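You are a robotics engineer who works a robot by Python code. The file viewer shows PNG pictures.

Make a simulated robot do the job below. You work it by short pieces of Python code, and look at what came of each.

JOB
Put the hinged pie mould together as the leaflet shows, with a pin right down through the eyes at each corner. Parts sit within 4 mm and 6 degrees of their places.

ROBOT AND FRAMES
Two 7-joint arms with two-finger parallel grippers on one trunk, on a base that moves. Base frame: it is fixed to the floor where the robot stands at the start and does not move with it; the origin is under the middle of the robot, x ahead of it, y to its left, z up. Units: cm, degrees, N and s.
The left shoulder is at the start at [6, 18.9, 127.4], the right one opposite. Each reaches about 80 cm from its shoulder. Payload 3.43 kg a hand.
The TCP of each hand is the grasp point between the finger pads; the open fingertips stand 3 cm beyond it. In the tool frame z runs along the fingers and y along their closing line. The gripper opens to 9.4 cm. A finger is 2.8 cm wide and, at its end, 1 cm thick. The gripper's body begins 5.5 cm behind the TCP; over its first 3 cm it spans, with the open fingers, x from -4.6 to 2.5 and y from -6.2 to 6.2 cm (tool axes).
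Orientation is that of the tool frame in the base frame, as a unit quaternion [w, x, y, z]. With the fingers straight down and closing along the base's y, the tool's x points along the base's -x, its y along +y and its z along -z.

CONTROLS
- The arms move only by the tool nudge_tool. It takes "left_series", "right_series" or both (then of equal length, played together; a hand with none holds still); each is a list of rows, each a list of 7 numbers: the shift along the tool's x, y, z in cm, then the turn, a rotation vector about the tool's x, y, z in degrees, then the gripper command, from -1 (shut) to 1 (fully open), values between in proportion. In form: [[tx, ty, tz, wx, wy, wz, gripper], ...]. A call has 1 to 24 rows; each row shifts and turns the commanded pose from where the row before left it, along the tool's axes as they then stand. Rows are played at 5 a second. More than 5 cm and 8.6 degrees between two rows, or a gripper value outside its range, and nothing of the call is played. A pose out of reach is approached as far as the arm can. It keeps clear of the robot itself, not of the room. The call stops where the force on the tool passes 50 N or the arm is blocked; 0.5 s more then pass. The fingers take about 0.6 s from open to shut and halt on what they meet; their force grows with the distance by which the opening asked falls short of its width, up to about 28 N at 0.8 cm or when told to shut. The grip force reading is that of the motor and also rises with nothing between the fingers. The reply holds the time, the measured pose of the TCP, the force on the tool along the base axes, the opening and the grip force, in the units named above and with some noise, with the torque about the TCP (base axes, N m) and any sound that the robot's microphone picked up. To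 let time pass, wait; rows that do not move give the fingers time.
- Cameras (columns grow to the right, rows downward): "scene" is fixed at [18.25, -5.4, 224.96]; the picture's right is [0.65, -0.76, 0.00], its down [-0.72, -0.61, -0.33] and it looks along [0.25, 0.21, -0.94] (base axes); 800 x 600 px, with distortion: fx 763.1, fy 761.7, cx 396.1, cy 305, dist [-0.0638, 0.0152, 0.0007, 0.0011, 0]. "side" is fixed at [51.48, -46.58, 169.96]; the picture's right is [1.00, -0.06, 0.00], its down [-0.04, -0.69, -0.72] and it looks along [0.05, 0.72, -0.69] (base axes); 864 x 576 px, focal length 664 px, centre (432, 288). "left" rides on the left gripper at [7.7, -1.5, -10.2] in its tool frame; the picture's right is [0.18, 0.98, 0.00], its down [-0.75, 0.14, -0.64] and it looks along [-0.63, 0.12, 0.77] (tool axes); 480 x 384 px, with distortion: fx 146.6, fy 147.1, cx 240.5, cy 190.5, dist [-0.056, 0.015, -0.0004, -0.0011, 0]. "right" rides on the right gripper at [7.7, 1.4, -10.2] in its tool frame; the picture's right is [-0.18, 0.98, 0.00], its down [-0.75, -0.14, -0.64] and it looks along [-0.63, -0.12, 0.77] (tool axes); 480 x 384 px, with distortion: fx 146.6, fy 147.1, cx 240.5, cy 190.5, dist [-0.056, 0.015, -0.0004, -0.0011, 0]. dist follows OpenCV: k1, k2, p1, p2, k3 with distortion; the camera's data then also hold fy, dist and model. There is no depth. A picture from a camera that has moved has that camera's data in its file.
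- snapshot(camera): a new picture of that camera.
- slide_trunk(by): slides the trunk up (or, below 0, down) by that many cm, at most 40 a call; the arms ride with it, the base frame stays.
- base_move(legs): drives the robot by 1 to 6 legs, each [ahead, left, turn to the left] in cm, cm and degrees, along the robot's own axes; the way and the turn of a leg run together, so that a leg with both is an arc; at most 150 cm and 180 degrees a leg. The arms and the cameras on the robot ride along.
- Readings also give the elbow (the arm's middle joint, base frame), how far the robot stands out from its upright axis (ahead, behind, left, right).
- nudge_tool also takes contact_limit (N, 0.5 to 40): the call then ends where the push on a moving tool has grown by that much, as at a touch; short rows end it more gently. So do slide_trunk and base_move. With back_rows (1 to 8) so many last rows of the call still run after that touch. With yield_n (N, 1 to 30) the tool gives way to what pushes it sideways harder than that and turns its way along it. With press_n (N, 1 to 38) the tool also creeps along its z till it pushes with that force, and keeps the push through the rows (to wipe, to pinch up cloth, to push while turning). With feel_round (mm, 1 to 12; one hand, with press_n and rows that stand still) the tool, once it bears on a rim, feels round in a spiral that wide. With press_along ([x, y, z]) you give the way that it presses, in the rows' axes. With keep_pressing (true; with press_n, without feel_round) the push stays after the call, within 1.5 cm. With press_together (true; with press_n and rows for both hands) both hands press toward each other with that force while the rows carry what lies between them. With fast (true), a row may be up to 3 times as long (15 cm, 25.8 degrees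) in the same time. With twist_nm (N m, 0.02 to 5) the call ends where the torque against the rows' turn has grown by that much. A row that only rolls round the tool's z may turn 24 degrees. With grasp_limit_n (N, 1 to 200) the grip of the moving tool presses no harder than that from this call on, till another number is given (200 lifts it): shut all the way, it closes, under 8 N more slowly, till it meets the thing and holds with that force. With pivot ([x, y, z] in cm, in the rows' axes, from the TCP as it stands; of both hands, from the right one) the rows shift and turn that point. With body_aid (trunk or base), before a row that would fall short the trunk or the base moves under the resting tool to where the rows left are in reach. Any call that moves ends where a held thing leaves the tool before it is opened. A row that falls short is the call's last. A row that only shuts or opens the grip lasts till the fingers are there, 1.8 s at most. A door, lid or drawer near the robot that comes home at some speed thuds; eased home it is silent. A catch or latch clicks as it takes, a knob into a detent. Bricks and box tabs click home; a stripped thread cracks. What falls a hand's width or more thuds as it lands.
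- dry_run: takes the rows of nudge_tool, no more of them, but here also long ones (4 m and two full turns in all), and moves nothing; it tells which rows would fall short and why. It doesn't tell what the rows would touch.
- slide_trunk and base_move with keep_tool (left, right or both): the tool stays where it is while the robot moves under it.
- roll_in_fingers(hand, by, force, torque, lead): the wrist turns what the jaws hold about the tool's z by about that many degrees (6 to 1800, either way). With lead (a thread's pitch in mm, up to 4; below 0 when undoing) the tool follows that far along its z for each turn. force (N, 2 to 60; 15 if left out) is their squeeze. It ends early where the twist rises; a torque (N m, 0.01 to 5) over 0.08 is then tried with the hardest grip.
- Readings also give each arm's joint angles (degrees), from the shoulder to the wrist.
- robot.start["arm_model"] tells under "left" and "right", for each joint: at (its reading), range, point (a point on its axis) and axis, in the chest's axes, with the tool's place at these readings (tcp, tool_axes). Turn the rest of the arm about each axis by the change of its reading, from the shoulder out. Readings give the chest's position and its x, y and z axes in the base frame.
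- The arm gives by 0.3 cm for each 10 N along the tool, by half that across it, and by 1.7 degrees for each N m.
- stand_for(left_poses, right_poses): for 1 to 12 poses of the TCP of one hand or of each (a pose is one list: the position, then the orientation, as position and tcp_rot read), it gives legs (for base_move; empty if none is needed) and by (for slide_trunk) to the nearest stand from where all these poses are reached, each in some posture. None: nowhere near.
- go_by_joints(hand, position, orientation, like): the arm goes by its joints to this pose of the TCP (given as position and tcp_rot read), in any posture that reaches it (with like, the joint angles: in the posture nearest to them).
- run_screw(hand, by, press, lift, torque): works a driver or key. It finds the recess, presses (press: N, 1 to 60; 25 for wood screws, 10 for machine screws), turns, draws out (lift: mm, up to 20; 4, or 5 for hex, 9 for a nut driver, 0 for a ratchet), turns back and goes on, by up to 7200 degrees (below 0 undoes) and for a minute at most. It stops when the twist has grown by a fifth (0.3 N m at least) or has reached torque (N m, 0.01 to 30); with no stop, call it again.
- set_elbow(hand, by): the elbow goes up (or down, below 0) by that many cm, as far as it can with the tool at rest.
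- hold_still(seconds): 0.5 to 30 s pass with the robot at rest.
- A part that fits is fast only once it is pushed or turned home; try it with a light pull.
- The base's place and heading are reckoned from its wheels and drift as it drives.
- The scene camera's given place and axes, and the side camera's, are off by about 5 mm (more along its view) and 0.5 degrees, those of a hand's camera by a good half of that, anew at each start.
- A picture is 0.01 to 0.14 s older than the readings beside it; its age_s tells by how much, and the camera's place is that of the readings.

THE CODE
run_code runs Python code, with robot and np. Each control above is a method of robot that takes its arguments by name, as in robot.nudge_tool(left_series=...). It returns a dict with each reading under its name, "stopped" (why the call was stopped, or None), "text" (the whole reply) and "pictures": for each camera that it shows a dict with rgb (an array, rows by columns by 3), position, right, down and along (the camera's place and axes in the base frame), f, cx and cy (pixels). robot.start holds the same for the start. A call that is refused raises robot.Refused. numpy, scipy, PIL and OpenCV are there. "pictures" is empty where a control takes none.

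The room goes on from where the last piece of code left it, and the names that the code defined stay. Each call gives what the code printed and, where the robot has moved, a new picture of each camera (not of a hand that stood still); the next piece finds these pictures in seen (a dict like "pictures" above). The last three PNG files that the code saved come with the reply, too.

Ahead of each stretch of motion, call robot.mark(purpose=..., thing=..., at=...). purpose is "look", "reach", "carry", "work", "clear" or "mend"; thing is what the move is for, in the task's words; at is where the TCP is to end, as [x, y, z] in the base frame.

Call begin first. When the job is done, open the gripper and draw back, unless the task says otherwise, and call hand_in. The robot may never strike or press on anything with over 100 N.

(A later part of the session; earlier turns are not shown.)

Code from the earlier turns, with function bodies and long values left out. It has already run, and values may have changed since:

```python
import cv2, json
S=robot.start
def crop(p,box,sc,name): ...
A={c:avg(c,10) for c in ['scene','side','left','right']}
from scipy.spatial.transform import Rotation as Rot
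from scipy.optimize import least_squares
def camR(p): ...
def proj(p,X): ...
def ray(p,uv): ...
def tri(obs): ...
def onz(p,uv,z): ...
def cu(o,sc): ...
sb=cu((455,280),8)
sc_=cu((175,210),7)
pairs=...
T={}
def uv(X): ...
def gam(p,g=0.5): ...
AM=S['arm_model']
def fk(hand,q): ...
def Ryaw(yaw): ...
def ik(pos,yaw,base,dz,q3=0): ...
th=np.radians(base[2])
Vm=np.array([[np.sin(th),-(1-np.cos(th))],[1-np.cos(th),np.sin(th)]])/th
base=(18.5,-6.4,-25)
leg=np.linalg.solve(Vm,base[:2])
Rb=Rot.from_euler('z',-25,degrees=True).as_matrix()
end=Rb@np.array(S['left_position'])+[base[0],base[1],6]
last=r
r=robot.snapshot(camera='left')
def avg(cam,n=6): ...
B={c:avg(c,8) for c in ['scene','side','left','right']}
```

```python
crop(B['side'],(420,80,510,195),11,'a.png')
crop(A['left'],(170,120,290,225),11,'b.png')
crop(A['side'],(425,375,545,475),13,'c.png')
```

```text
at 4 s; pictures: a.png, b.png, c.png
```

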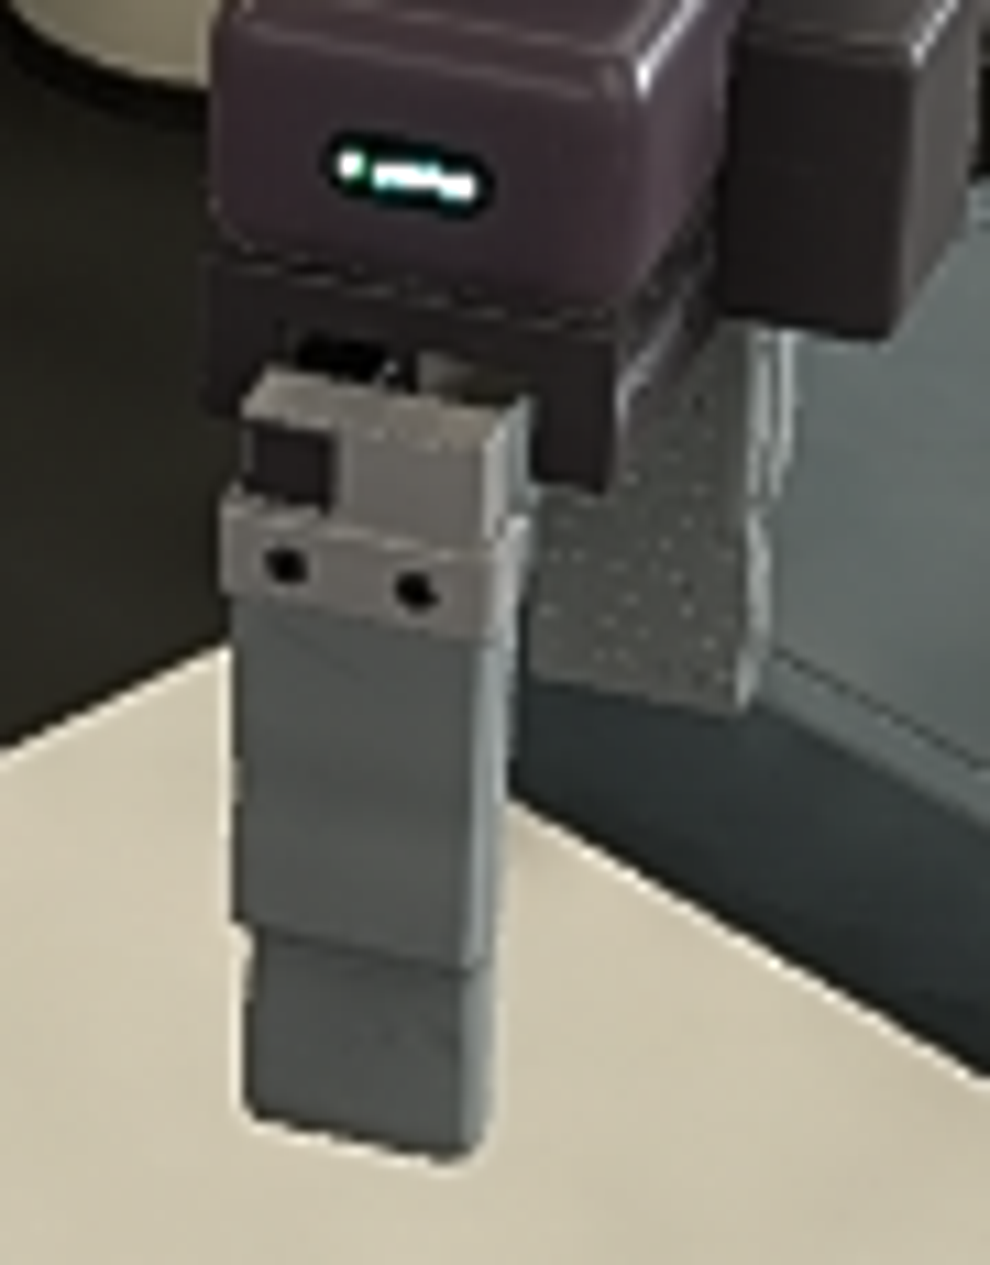

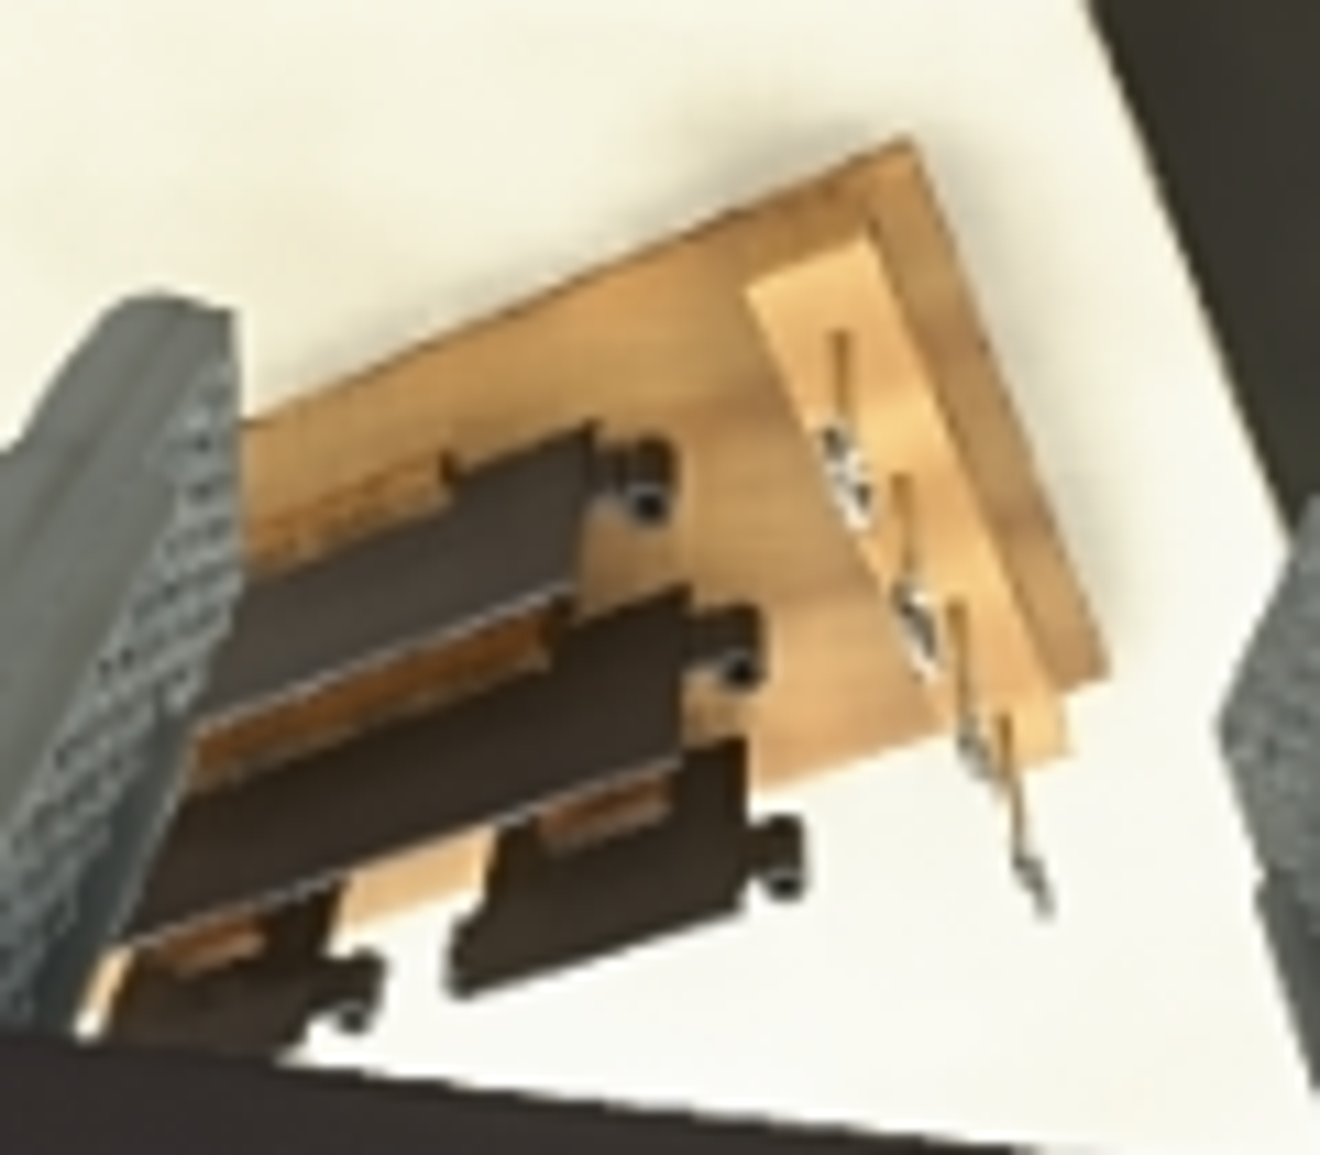

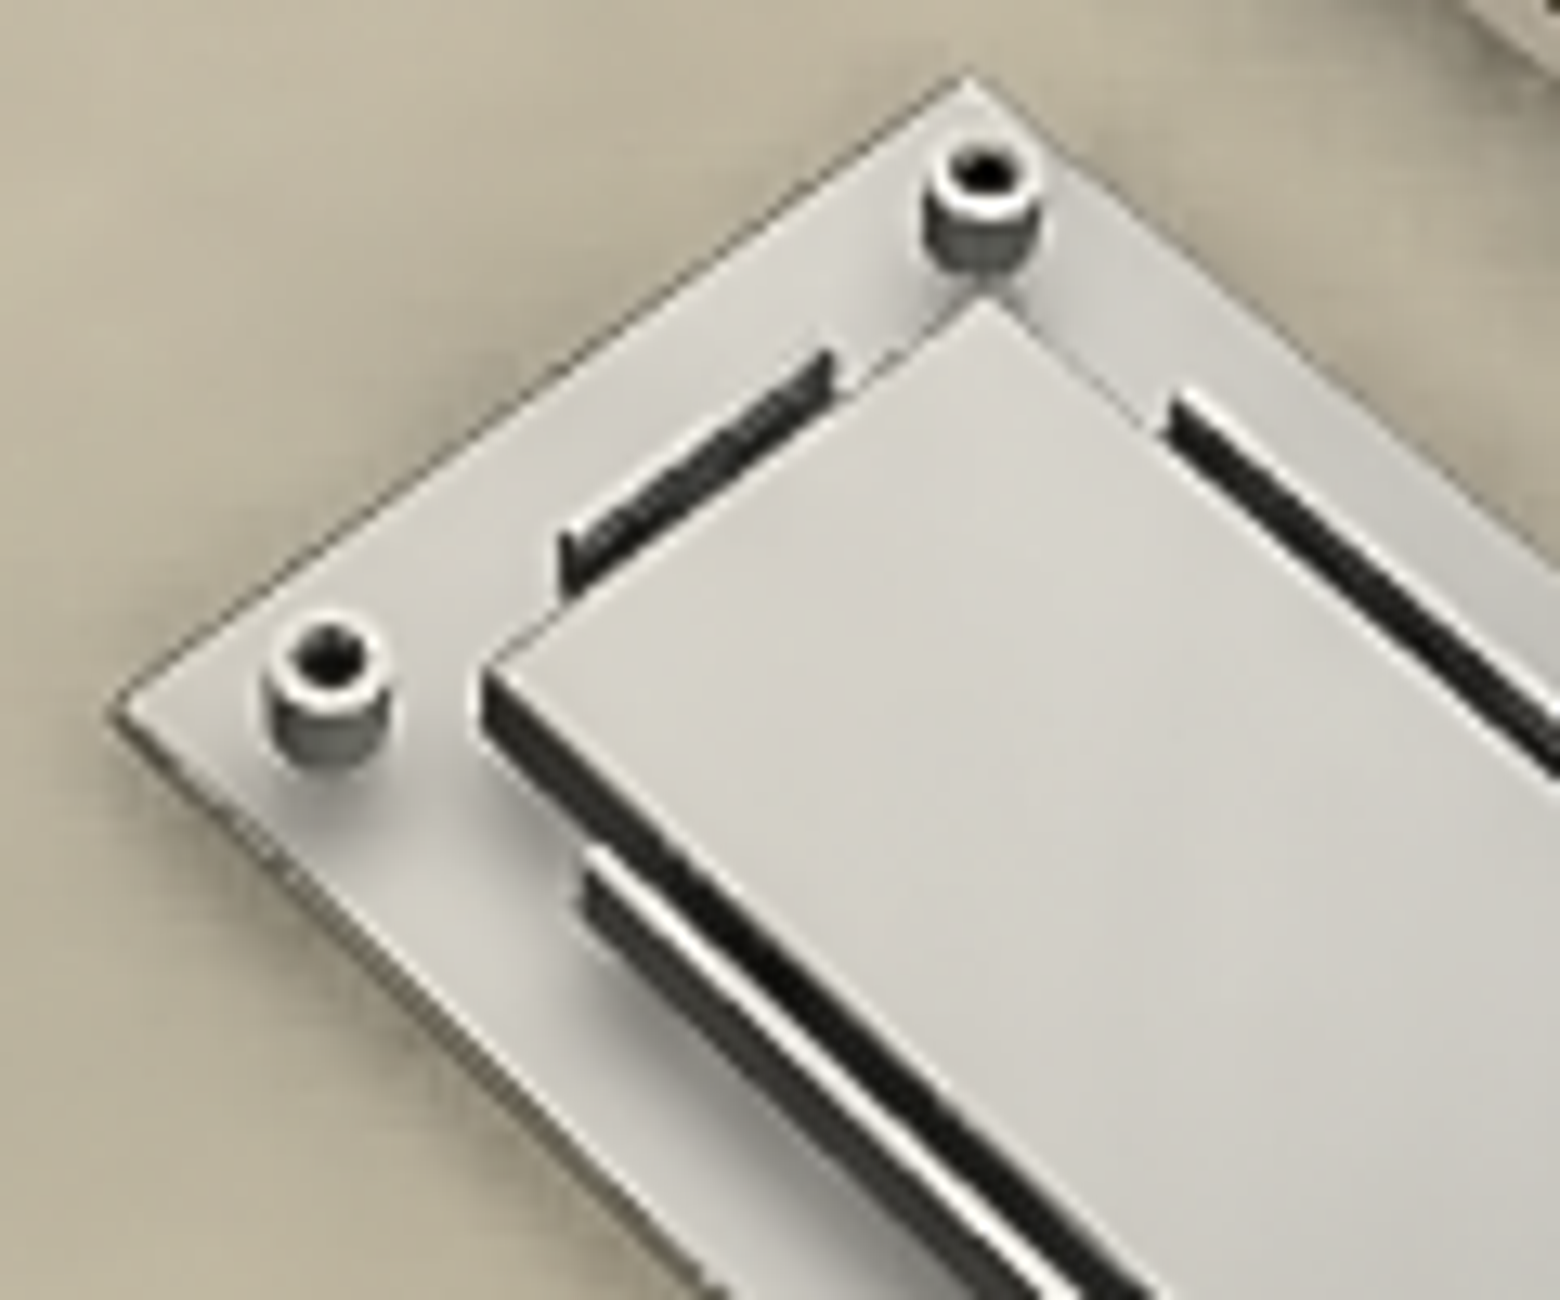

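```python
crop(A['side'],(555,480,670,576),13,'a.png')
crop(A['side'],(270,158,365,250),14,'b.png')
crop(gam(A['side'],0.6),(370,220,470,335),12,'c.png')
```

```text
at 4 s; pictures: a.png, b.png, c.png
```

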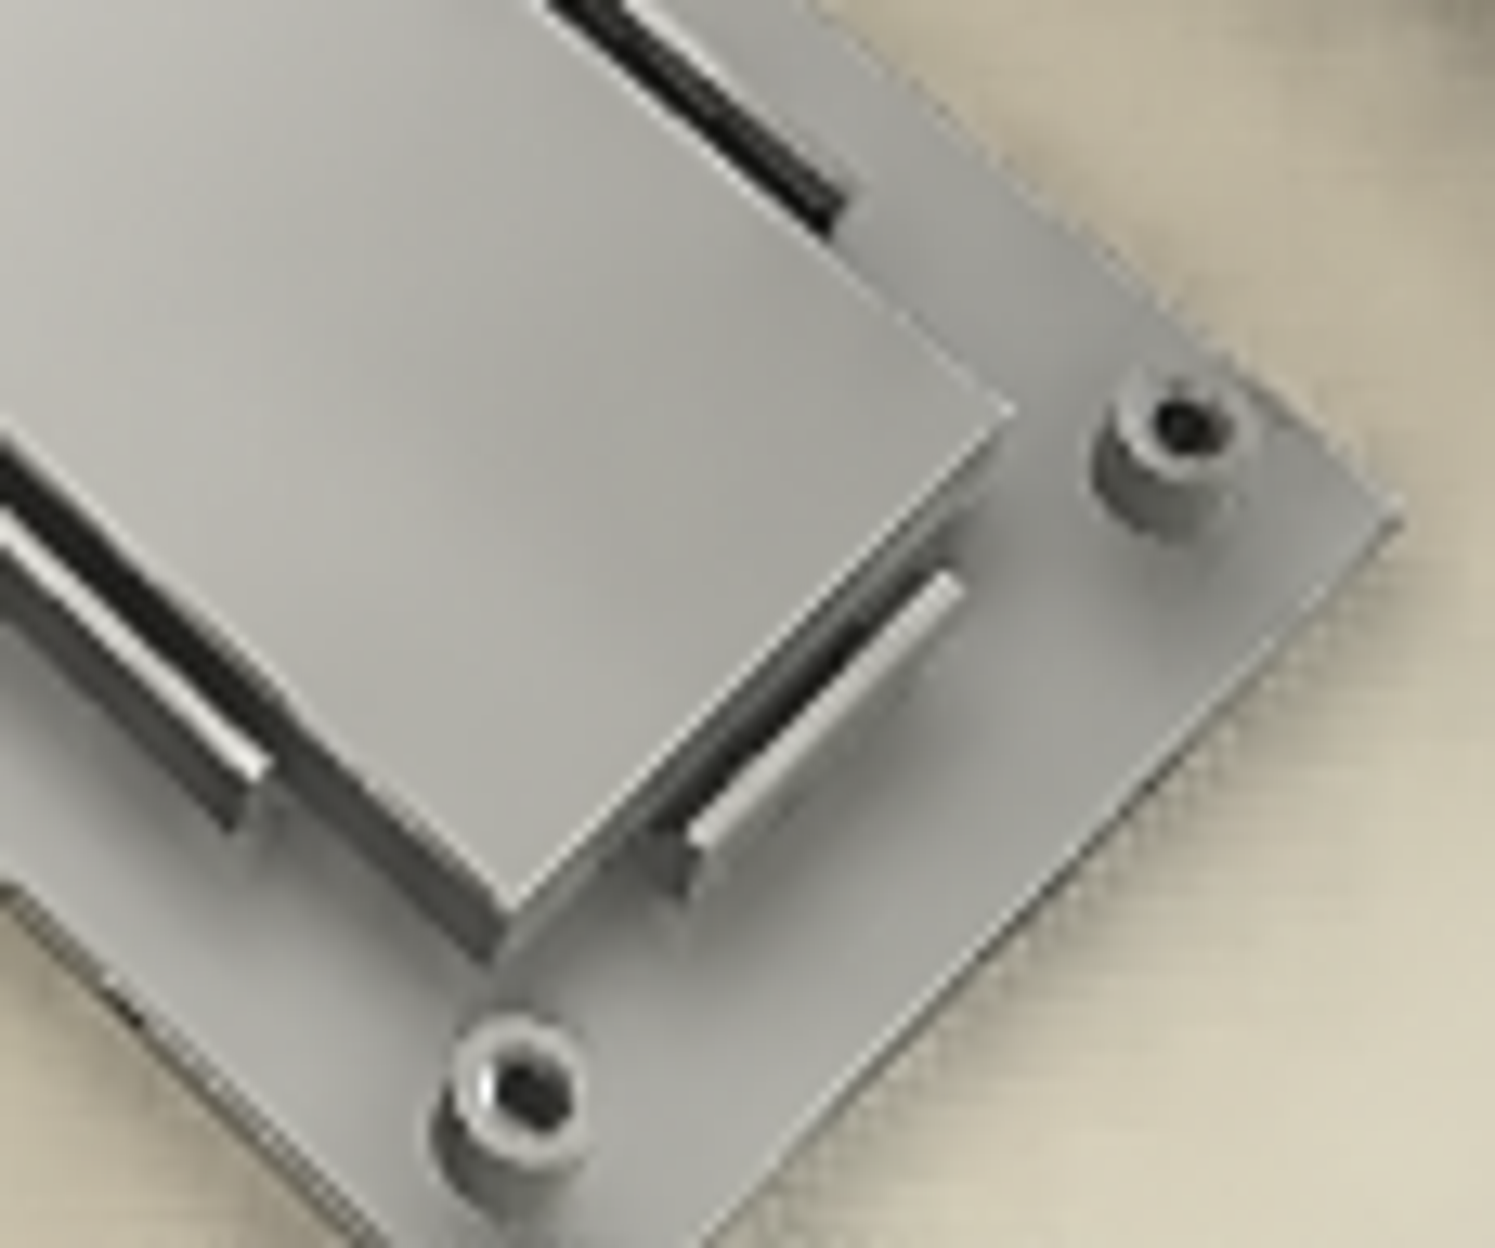

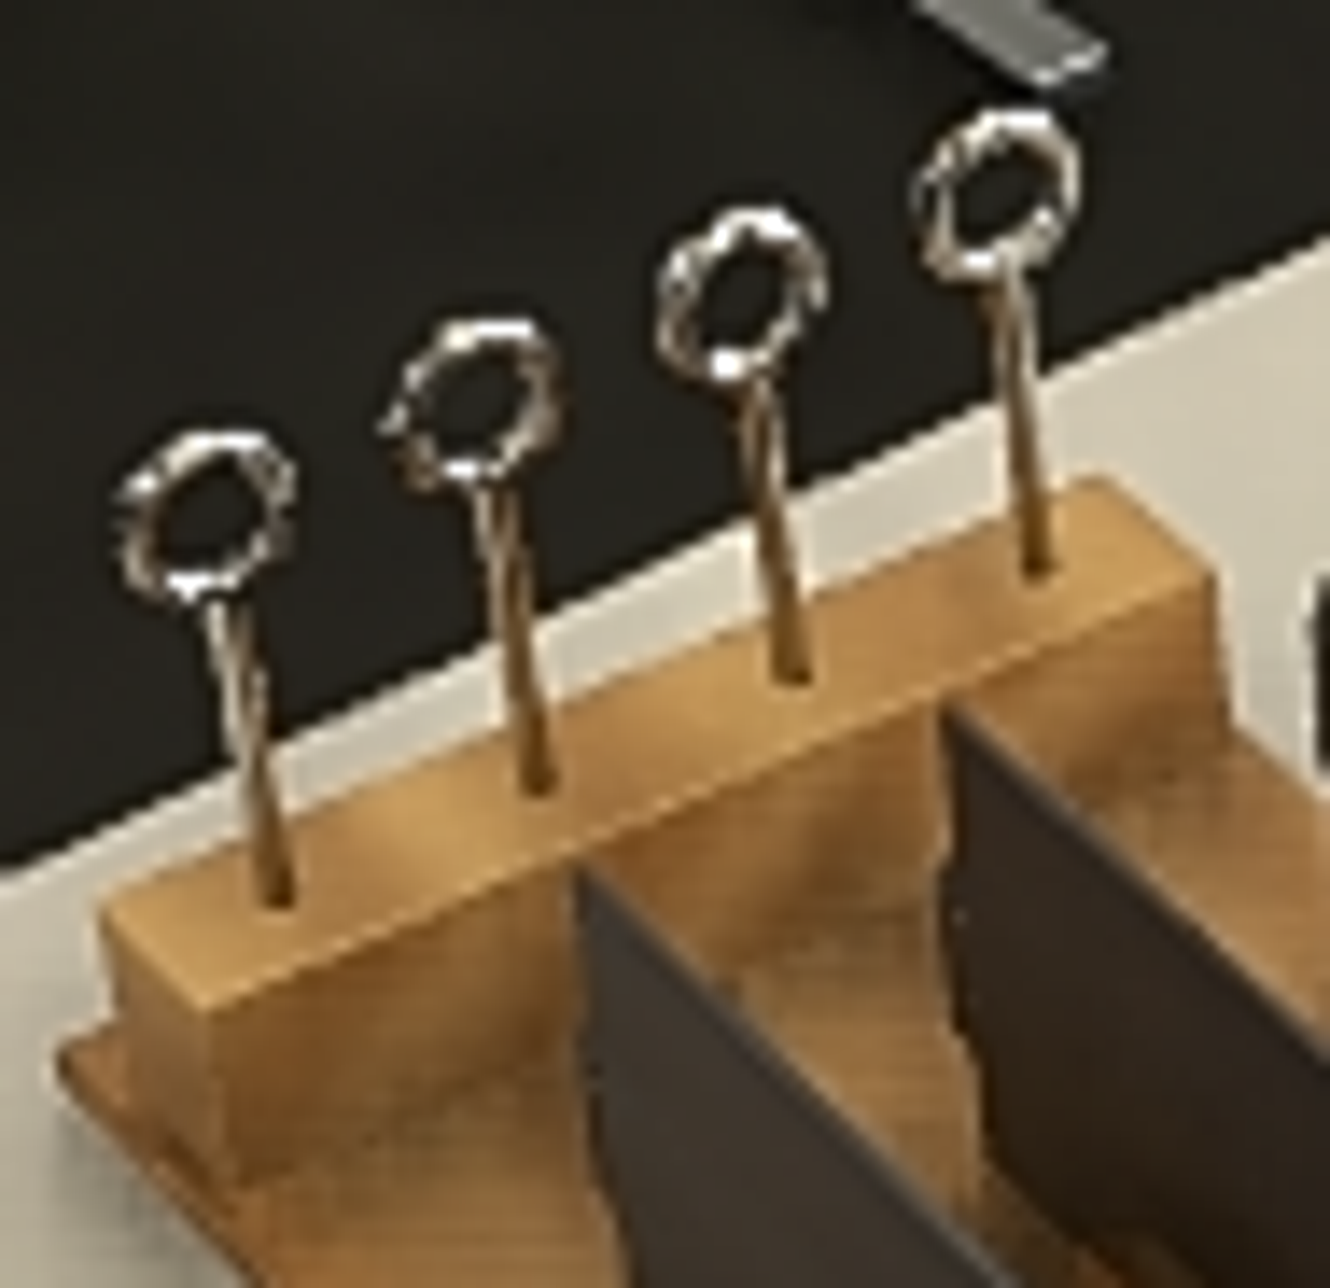

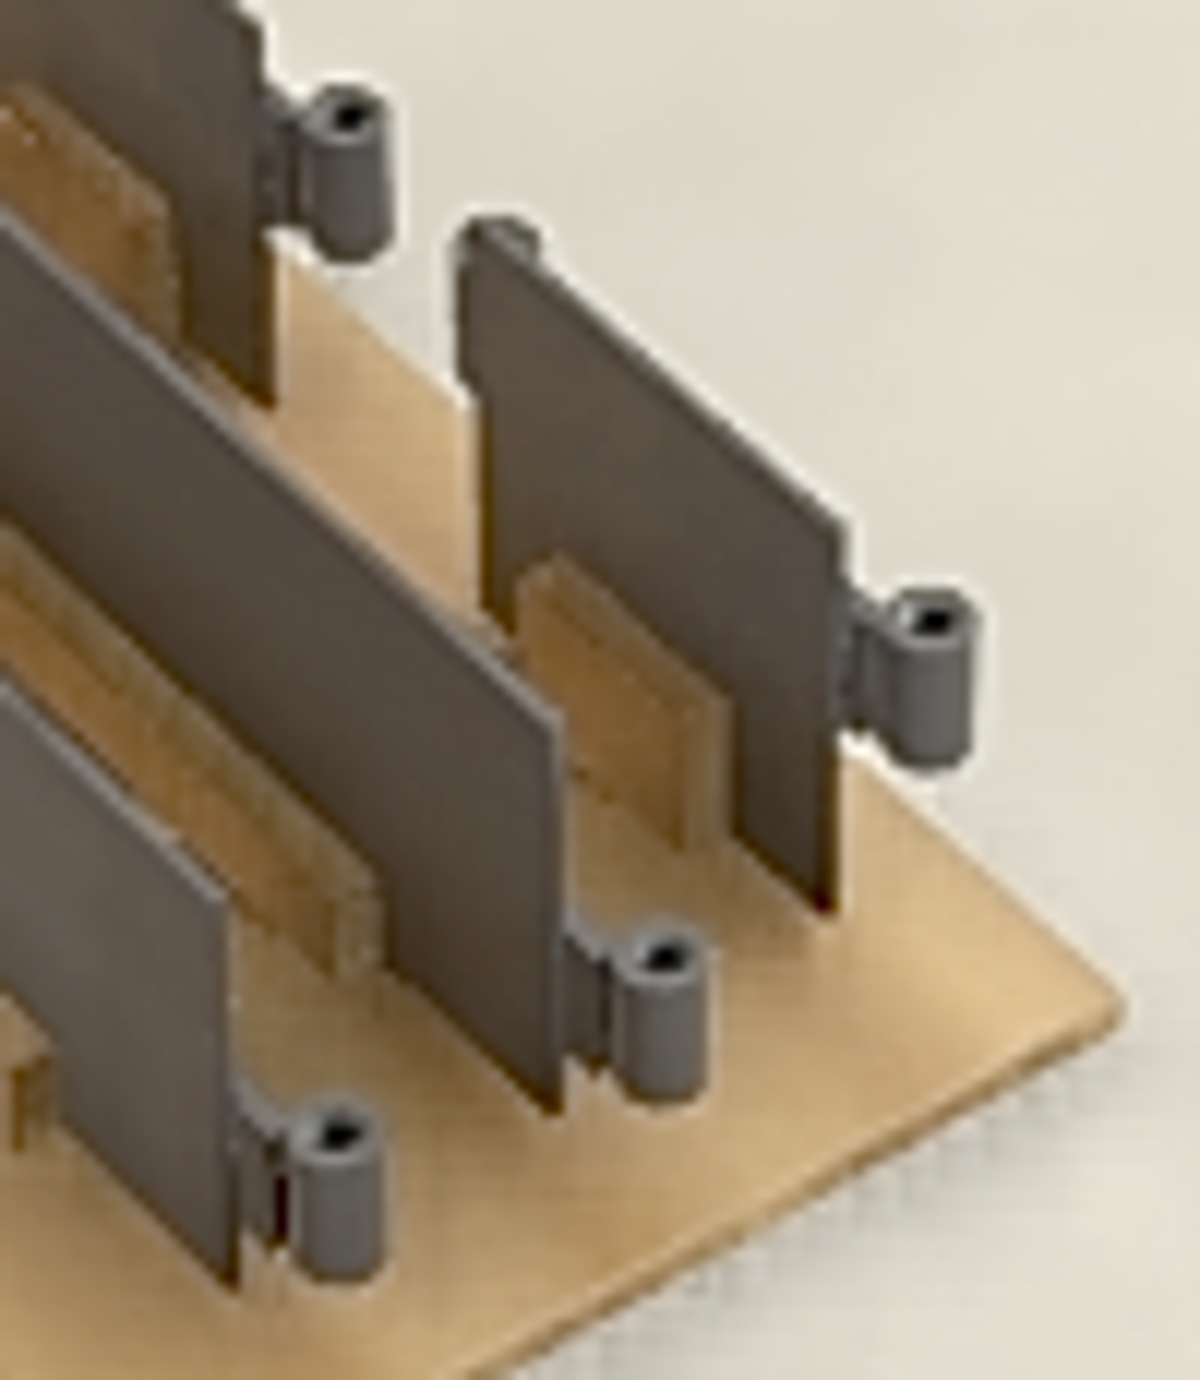

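```python
def Rz(a):
    a=np.radians(a); c,s=np.cos(a),np.sin(a); return np.array([[c,-s,0],[s,c,0],[0,0,1]])
def Rv(v): return cv2.Rodrigues(np.radians(np.asarray(v,float)))[0]
def Rq(q): return Rot.from_quat([q[1],q[2],q[3],q[0]]).as_matrix()
def mount(s):
    y=np.radians(10.61)*s; pt=np.radians(39.93)
    rt=np.array([np.sin(y),np.cos(y),0]); al=np.array([-np.sin(pt)*np.cos(y),np.sin(pt)*np.sin(y),np.cos(pt)])
    return np.array([rt,np.cross(al,rt),al]).T
MR={'left':mount(1),'right':mount(-1)}; MT={'left':np.array([7.72,-1.47,-10.19]),'right':np.array([7.72,1.44,-10.19])}
def toolpose(p):
    R=camR(p)@MR[p['cam']].T; return p['position']-R@MT[p['cam']],R
PV={}; PP={}
def par(n,v,s):
    v=np.atleast_1d(np.array(v,float)); PV[n]=v.copy(); PP[n]=(v.copy(),np.ones(len(v))*np.array(s,float))
for c in ('scene','side'): par('c_'+c,[0]*6,[.5,.5,.9,.5,.5,.5]); par('o_'+c,[0.25,0.25],0.3)
for c in ('left','right'): par('c_'+c,[0]*6,[.3,.3,.4,.3,.3,.3]); par('o_'+c,[0.25,0.25],0.3)
par('odo',[0,0,0],[.3,.3,.3])
VW={}
def addview(n,p,odo=False,s=(.02,.04)):
    p['odo']=odo; p['R0']=camR(p); VW[n]=p
    if p['cam'] in MR: p['tp']=toolpose(p); par('v_'+n,[0]*6,[s[0]]*3+[s[1]]*3)
def vtool(n,P=PV):
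    p=VW[n]; t,R=p['tp']; d=P['v_'+n]; t=t+d[:3]; R=Rv(d[3:])@R
    if p['odo']:
        o=P['odo']; t=Rz(o[2])@t+[o[0],o[1],0]; R=Rz(o[2])@R
    return t,R
def vcam(n,P=PV):
    p=VW[n]; c=p['cam']
    if c in MR:
        t,R=vtool(n,P); t=t+R@MT[c]; R=R@MR[c]
    else: t,R=p['position'],p['R0']
    d=P['c_'+c]; t=t+R@d[:3]; R=R@Rv(d[3:])
    q=dict(p); q.update(position=t,right=R[:,0],down=R[:,1],along=R[:,2],cx=p['cx']+P['o_'+c][0],cy=p['cy']+P['o_'+c][1]); return q
addview('side',A['side']); addview('scene',A['scene']); addview('lA',A['left'],True); addview('rA',A['right'],True); addview('lB',B['left']); addview('rB',B['right'])
# base frame of the mould: x to the right end, y to the far side, z=0 on the plate's top
par('B',[68.9,0,89.8,-53.3],[5,5,5,5]); par('sock',[13,5,1.2],1); par('plat',[11.8,3.85,1.1],1); par('outer',[14.7,6.7],1)
par('rl',[9.3,4.35,4.65,1.1],1); par('rs',[2,12.3,12.6],1)
def Bw(l,P=PV,key='B'): b=P[key]; return b[:3]+Rz(b[3])@np.array(l,float)
SG={'FL':(-1,1),'NL':(-1,-1),'FR':(1,1),'NR':(1,-1)}
# walls: origin bottom middle, y outward
for n,c in {'L1':(42.4,37.4),'L2':(46.9,40.4),'S1':(47.7,49),'S2':(55.4,37.5)}.items(): par('W'+n,[c[0],c[1],89.9,0,0,-56.2],[5,5,5,2,0.05,5])
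par('dimL',[11.8,7.6,3.6],1); par('dimS',[4,7.6,6.1],1); par('eoff',[0.9],1)
def Ww(n,l,P=PV): w=P['W'+n]; return w[:3]+Rz(w[5])@Rv([w[3],w[4],0])@np.array(l,float)
def wl(kind,what,s,P=PV):
    d=P['dim'+kind]; h=P['dimL'][1]
    if what=='eye': return [s*P['sock'][0 if kind=='L' else 1],P['eoff'][0],d[2]]
    return [s*d[0],0,h if what=='top' else 0]
def pf(k):
    if k[:4] in('sock','plat'):
        s=SG[k[4:]]; return lambda P:Bw(P[k[:4]]*[s[0],s[1],1],P)
    if k[:4]=='base':
        s=SG[k[4:]]; return lambda P:Bw([P['outer'][0]*s[0],P['outer'][1]*s[1],0],P)
    if k[:3]=='eye': return lambda P:Ww(k[3:5],wl(k[3],'eye',1 if k[5]=='R' else -1,P),P)
    if k[2:5] in('top','bot'): return lambda P:Ww(k[:2],wl(k[0],k[2:5],1 if k[5]=='R' else -1,P),P)
    if 'p_'+k not in PV: par('p_'+k,T[k],10)
    return lambda P:P['p_'+k]
OB=[]
def ob(v,k,uv_,s=0.3,fn=None): OB.append((v,k,fn or pf(k),np.array(uv_,float),s))
for k,(a,b) in pairs.items():
    s=0.2 if k[:3] in('soc','eye') else 0.5
    ob('side',k,a,s); ob('scene',k,b,s*1.3)
for k,q in {'eyeL1L':(403,597),'eyeL2L':(440,407),'eyeS1L':(503,185),'eyeS2L':(1020,240)}.items(): ob('scene',k,sc_(*q),0.3)
f=cu((190,0),9)
for k,q in {'eyeL1R':(285,551),'eyeL2R':(459,737),'eyeS2R':(648,884),'eyeS2L':(992,491),'eyeS1R':(1147,311),'rackNR':(116,479),'rackFR':(591,972),'L1topR':(271,447),'S1botR':(1054,281),'S2botR':(626,800),'leafBL':(404,1116)}.items(): ob('lB',k,f(*q),0.25 if k[:3]=='eye' else 0.5)
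f=cu((120,95),12)
for k,q in {'sockNL':(504,271),'sockFL':(901,538),'baseNL':(481,150),'baseFL':(1005,504),'platNL':(531,349),'platFL':(836,547)}.items(): ob('lB',k,f(*q),0.25 if k[:3]=='soc' else 0.5)
f=cu((325,30),9)
for k,q in {'sockNL':(939,238),'sockFL':(1236,377),'sockNR':(181,1148),'sockFR':(385,1223),'baseNL':(935,116),'baseFL':(1334,303),'platNL':(916,324),'platFL':(1137,425),'platNR':(236,1126),'baseNR':(106,1166)}.items(): ob('rB',k,f(*q),0.25 if k[:3]=='soc' else 0.5)
f=cu((170,120),11)
for k,q in {'eyeL1L':(648,503),'eyeL2L':(740,670),'eyeS1L':(786,886),'eyeS2L':(352,1020),'rackNL':(909,142),'pin1b':(841,333),'pin2b':(903,478),'pin3b':(957,606),'pin4b':(1003,718),'pin1r':(848,476),'pin2r':(918,632),'pin4r':(1033,886),'L1topL':(572,582),'L2topL':(680,757),'L1botL':(598,422),'L2botL':(690,585),'S1topL':(742,908)}.items(): ob('lA',k,f(*q),0.3 if k[:3]=='eye' else 0.5)
# rails
def railL(sx,sy,io,z=1): return lambda P:Bw([sx*P['rl'][0],sy*P['rl'][1+io],P['rl'][3]*z],P)
def railS(sx,sy,io,z=1): return lambda P:Bw([sx*P['rs'][1+io],sy*P['rs'][0],P['rl'][3]*z],P)
f=cu((425,375),13); g=cu((555,480),13)
for fn,q in [(railL(-1,1,0),f(1172,393)),(railL(-1,-1,1),f(583,858)),(railL(-1,-1,0),f(603,843)),(railL(-1,-1,1,0),f(583,918)),(railS(-1,1,0),f(833,348)),(railS(-1,-1,0),f(577,545)),(railS(-1,-1,1),f(559,528)),
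  (railL(1,1,0),g(846,191)),(railL(1,-1,0),g(273,762)),(railL(1,-1,1),g(250,784)),(railL(1,-1,1,0),g(234,837)),(railS(1,1,0),g(944,569)),(railS(1,1,1),g(967,589)),(railS(1,-1,0),g(686,829)),(railS(1,-1,1),g(708,851)),(railS(1,-1,1,0),g(687,903))]: ob('side','rail',q,0.3,fn)
ob('side','platb',f(482,727),0.3,lambda P:Bw(P['plat']*[-1,-1,0],P)); ob('side','platb',g(490,970),0.3,lambda P:Bw(P['plat']*[1,-1,0],P))
ob('side','platNL',f(482,665),0.3); ob('side','platNR',g(511,915),0.3); ob('side','platFR',g(1018,410),0.3); ob('side','platFL',f(987,291),0.3)
for fn,q in [(railL(-1,1,0),sb(359,225)),(railL(1,1,0),sb(1168,271)),(railS(1,1,0),sb(1305,381)),(railS(1,-1,0),sb(1311,548))]: ob('scene','rail',q,0.5,fn)
f=cu((325,30),9)
for fn,q in [(railL(-1,1,0),f(1031,544)),(railL(-1,-1,1),f(787,431)),(railL(-1,-1,1,0),f(750,433))]: ob('rB','rail',q,0.5,fn)
# marks on the gripper
par('scr',[0.7,1.6,-4.8],1); par('led',[0.8,-4.8,-9.5],2)
def tpt(v,l): 
    def fn(P):
        t,R=vtool(v,P); return t+R@np.array(l(P) if callable(l) else l,float)
    return fn
def scr(v,sx,sy,op): return tpt(v,lambda P:[sx*P['scr'][0],sy*(op/2+P['scr'][1]),P['scr'][2]])
def led(v): return tpt(v,lambda P:P['led'])
f=cu((110,0),7); ob('side','scr',f(591,718),.2,scr('lA',1,-1,9.4)); ob('side','scr',f(664,716),.2,scr('lA',-1,-1,9.4)); ob('side','led',f(560,502),.3,led('lA'))
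f=cu((0,340),5); ob('side','scr',f(664,879),.3,scr('rA',1,-1,9.4)); ob('side','scr',f(766,873),.3,scr('rA',-1,-1,9.4)); ob('side','led',f(609,650),.4,led('rA'))
f=cu((420,80),11); ob('side','scr',f(287,566),.2,scr('lB',1,-1,9.4)); ob('side','scr',f(415,590),.2,scr('lB',-1,-1,9.4)); ob('side','led',f(350,164),.3,led('lB'))
ob('side','tip',f(738,714),.7,tpt('lB',[-1.35,4.7,3]))
EX=[]
def resid(P,obs):
    out=np.zeros((len(obs),2)); byv={}
    for i,o in enumerate(obs): byv.setdefault(o[0],[]).append(i)
    for v,ii in byv.items():
        c=vcam(v,P); Xs=[np.asarray(obs[i][2](P)) for i in ii]
        pr=proj(c,np.vstack(Xs)); j=0
        for i,X in zip(ii,Xs):
            if X.ndim==1: out[i]=pr[j]-obs[i][3]; j+=1
            else:
                L=pr[j:j+len(X)]; j+=len(X); m=(L[1:]+L[:-1])/2; k=np.argmin(((m-obs[i][3])**2).sum(1))
                d=L[k+1]-L[k]; d=d/np.linalg.norm(d); e=L[k]-obs[i][3]; out[i]=[e[0]*d[1]-e[1]*d[0],0]
    return out
SD={}
def solve(keys=None,obs=None,show=2.5):
    keys=keys or list(PV); obs=obs or OB; sg=np.array([o[4] for o in obs])[:,None]
    idx=np.cumsum([0]+[len(PV[k]) for k in keys])
    def un(x):
        P=dict(PV); P.update({k:x[idx[i]:idx[i+1]] for i,k in enumerate(keys)}); return P
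    m=np.concatenate([PP[k][0] for k in keys]); s=np.concatenate([PP[k][1] for k in keys])
    def F(x):
        P=un(x); return np.concatenate([(resid(P,obs)/sg).ravel()]+[np.atleast_1d(e(P)) for e in EX])
    x=np.concatenate([PV[k] for k in keys])
    for it in range(3):
        r0=F(x); J=np.zeros((len(r0),len(x)))
        for j in range(len(x)):
            y=x.copy(); y[j]+=1e-4; J[:,j]=(F(y)-r0)/1e-4
        for k in range(5):
            r0=F(x); w=1/np.sqrt(1+(r0/2)**2) if it+k>0 else np.ones(len(r0))
            H=J.T@(J*w[:,None])+np.diag(1/s**2); dx=-np.linalg.solve(H,J.T@(w*r0)+(x-m)/s**2); x=x+dx
            if it==0 and np.abs(dx).max()>0.5: break
        if it>0 and np.abs(dx).max()<2e-3: break
    PV.update(un(x)); sd=np.sqrt(np.diag(np.linalg.inv(H))); SD.update({k:sd[idx[i]:idx[i+1]] for i,k in enumerate(keys)})
    r=resid(PV,obs); print('rms',np.sqrt(((r/sg)**2).mean()))
    for o,e in zip(obs,r):
        if np.abs(e).max()/o[4]>show: print('  ',o[0],o[1],e)
def rep(*ks):
    for k in ks: print(k,PV[k],'+-',SD.get(k))
import time; t0=time.time(); solve(); print(time.time()-t0)
rep(*[k for k in PV if k[:2]!='v_'])
```

```text
rms 0.5405806148671778
   side rail [0.227 0.893]
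0.5404386520385742
c_scene [ 0.051  0.016  0.308  0.258  0.339 -0.043] +- [0.325 0.408 0.283 0.172 0.129 0.119]
o_scene [0.238 0.259] +- [0.299 0.299]
c_side [ 0.446  0.448 -0.191 -0.343  0.073  0.241] +- [0.2   0.207 0.22  0.118 0.13  0.114]
o_side [0.237 0.23 ] +- [0.298 0.297]
c_left [ 0.025 -0.112  0.302  0.178  0.146  0.04 ] +- [0.229 0.166 0.141 0.187 0.18  0.155]
o_left [0.351 0.325] +- [0.284 0.286]
c_right [-0.044  0.342  0.464 -0.272 -0.36   0.231] +- [0.213 0.229 0.204 0.188 0.159 0.17 ]
o_right [0.273 0.171] +- [0.278 0.285]
odo [ 0.111 -0.11  -0.198] +- [0.1   0.153 0.119]
B [ 70.016  -0.355  88.516 -53.025] +- [0.115 0.191 0.237 0.127]
sock [13.163  5.101  1.143] +- [0.039 0.017 0.038]
plat [11.961  3.895  1.174] +- [0.038 0.02  0.043]
outer [14.926  6.704] +- [0.052 0.04 ]
rl [9.503 4.45  4.741 1.171] +- [0.032 0.026 0.028 0.037]
rs [ 1.996 12.524 12.797] +- [0.017 0.042 0.043]
WL1 [ 43.153  37.464  88.727  -1.278   0.006 -56.256] +- [0.144 0.243 0.232 0.577 0.049 0.163]
WL2 [ 47.685  40.5    88.763  -1.413   0.009 -56.226] +- [0.139 0.253 0.238 0.657 0.049 0.168]
WS1 [ 48.447  49.378  88.683  -0.966   0.001 -56.042] +- [0.145 0.276 0.25  0.631 0.05  0.373]
WS2 [ 56.206  37.713  88.709  -0.809   0.001 -56.427] +- [0.127 0.252 0.251 0.665 0.05  0.281]
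dimL [11.919  7.622  3.63 ] +- [0.046 0.083 0.083]
dimS [4.168 7.6   6.128] +- [0.05  1.    0.099]
eoff [0.91] +- [0.035]
p_rackNR [48.587 23.162 88.716] +- [0.13  0.233 0.263]
p_rackFR [62.568 32.457 88.675] +- [0.125 0.266 0.292]
p_rackNL [28.128 53.71  88.704] +- [0.193 0.297 0.261]
p_pin1b [31.723 52.677 91.929] +- [0.182 0.291 0.249]
p_pin2b [35.079 54.906 91.938] +- [0.179 0.3   0.255]
p_pin3b [38.402 57.109 91.976] +- [0.176 0.31  0.261]
p_pin4b [41.719 59.26  92.018] +- [0.173 0.321 0.267]
p_pin1r [31.771 52.695 98.348] +- [0.176 0.282 0.225]
p_pin2r [35.103 54.937 98.394] +- [0.173 0.291 0.231]
p_pin3r [38.433 57.269 98.276] +- [0.171 0.344 0.282]
p_pin4r [41.803 59.38  98.355] +- [0.167 0.311 0.243]
p_leafTL [ 76.978  34.927 114.338] +- [0.12  0.295 0.242]
p_leafTR [102.734   1.722 114.432] +- [0.211 0.243 0.26 ]
p_leafBL [65.203 25.793 88.202] +- [0.124 0.253 0.29 ]
p_leafBR [90.903 -7.274 88.253] +- [0.21  0.231 0.379]
scr [ 0.748  1.753 -4.904] +- [0.01  0.215 0.153]
led [ 0.652 -4.983 -8.948] +- [0.037 0.231 0.16 ]
at 4 s; pictures: none, as the robot has not moved
```

```python
def cur():
    p=robot.snapshot(camera='left')['pictures']['left']; p['cam']='left'; return toolpose(p)
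def yawof(R): return np.degrees(np.arctan2(-R[1,0],-R[0,0]))
def tiltof(R): return np.degrees(Rot.from_matrix(R@Ryaw(yawof(R)).T).as_rotvec())
def gcmd(op): return float(np.clip(op/4.7-1,-1,1))
G=[1.0]; LOG=[]
def plan(wps,v=3.5,w=8.3,rad=3.0,ramp=2.0,tilt=(0,0,0),nmin=2,start=None):
    """wps: (x,y,z,yaw,grip); yaw unwrapped from the present one"""
    t0,R0=start or cur(); y0=yawof(R0); y0+=360*round((wps[0][3]-y0)/360)
    P=np.array([[*t0,y0,G[0]]]+[list(q) for q in wps],float); pts=[P[0]]
    for i in range(1,len(P)):
        if i==len(P)-1: pts+=list(np.linspace(pts[-1],P[i],40)[1:]); break
        rr=rad[i-1] if hasattr(rad,'__len__') else rad; ra,rb=rr if hasattr(rr,'__len__') else (rr,rr)
        la=np.linalg.norm(P[i,:3]-P[i-1,:3])+1e-9; lb=np.linalg.norm(P[i+1,:3]-P[i,:3])+1e-9
        a=P[i]+(P[i-1]-P[i])*min(ra/la,1 if i==1 else .5); b=P[i]+(P[i+1]-P[i])*min(rb/lb,1 if i==len(P)-2 else .5)
        pts+=list(np.linspace(pts[-1],a,40)[1:]); pts+=[(1-s)**2*a+2*s*(1-s)*P[i]+s*s*b for s in np.linspace(0,1,30)[1:]]
    pts=np.array(pts); d=np.diff(pts,axis=0)
    s=np.r_[0,np.cumsum(np.maximum(np.linalg.norm(d[:,:3],axis=1)/v,np.abs(d[:,3])/w)+1e-9)]; L=s[-1]
    n=nmin
    while True:
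        k=np.arange(n)+.5; sp=np.minimum(1,np.minimum(k,n-k)/ramp)
        if sp.sum()>=L: break
        n+=1
    ss=np.cumsum(sp)/sp.sum(); Q=np.array([np.interp(ss*L,s,pts[:,j]) for j in range(5)]).T
    rows=[]; t,R=t0,R0; ti=tiltof(R0)
    for q,f in zip(Q,ss):
        Rn=Rv(ti*(1-f)+np.array(tilt)*f)@Ryaw(q[3])
        rows.append([float(x) for x in [*(R.T@(q[:3]-t)),*np.degrees(Rot.from_matrix(R.T@Rn).as_rotvec()),np.clip(q[4],-1,1)]]); t,R=q[:3],Rn
    return rows,Q
def play(rows,**kw):
    global last
    r=robot.nudge_tool(left_series=rows,**kw); last=r; G[0]=rows[-1][6]; t,R=cur(); LOG.append((r['left_position'],r['left_tcp_rot'],t,R))
    print('n',len(rows),'stop',r['stopped'],'| tcp',t,'yaw %.2f'%yawof(R),'tilt',tiltof(R)[:2],'| read',r['left_position'],'F',r['left_ft_force'],'M',r['left_wrist_torque'],'op',r['left_opening'],r['left_grip_force'],'q',r['left_joint angles'])
    for l in r['text'].split('\n'):
        if l.split(':')[0] not in S: print('   >',l)
    return r
def mark(p,th,at): robot.mark(purpose=p,thing=th,at=[round(float(x),2) for x in at[:3]])
w=PV['WL1']; g=Ww('L1',[0,0,6]); tgt=[g[0],g[1],101.2,w[5],gcmd(3.6)]
rows,Q=plan([[g[0],g[1],108,w[5],gcmd(3.6)],tgt],rad=[(12,5)]); print(Q)
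print(robot.dry_run(left_series=rows)['text'])
mark('reach','first long wall',[g[0],g[1],96]); play(rows)
C={c:avg(c) for c in ['scene','side','left']}
crop(C['left'],(100,0,400,240),5,'a.png'); crop(C['side'],(290,130,430,290),9,'b.png')
```

```text
[[ 61.039  28.806 122.445 -26.248   0.958]
 [ 59.158  29.73  120.916 -29.424   0.832]
 [ 56.649  30.962 118.878 -33.659   0.664]
 [ 54.141  32.195 116.839 -37.894   0.495]
 [ 51.634  33.426 114.799 -42.126   0.327]
 [ 49.192  34.626 112.664 -46.249   0.163]
 [ 46.902  35.751 110.33  -50.115   0.01 ]
 [ 44.888  36.741 107.702 -53.515  -0.125]
 [ 43.485  37.43  104.635 -55.884  -0.219]
 [ 43.265  37.538 102.065 -56.256  -0.234]
 [ 43.265  37.538 101.2   -56.256  -0.234]]
every row is in reach
n 11 stop None | tcp [ 43.087  37.68  101.428] yaw -56.23 tilt [-0.106 -0.078] | read [43.19, 37.71, 101.4] F [-0.8, 0.0, 0.1] M [0.0, -0.01, -0.02] op 3.68 0.1 q [94.8, 46.8, 14.7, 116.7, 0.6, 1.7, -126.3]
   > left joints allow a turn about the tool's z of: [210.0, -360.0]
at 7 s; pictures: scene, left, side, a.png, b.png
```

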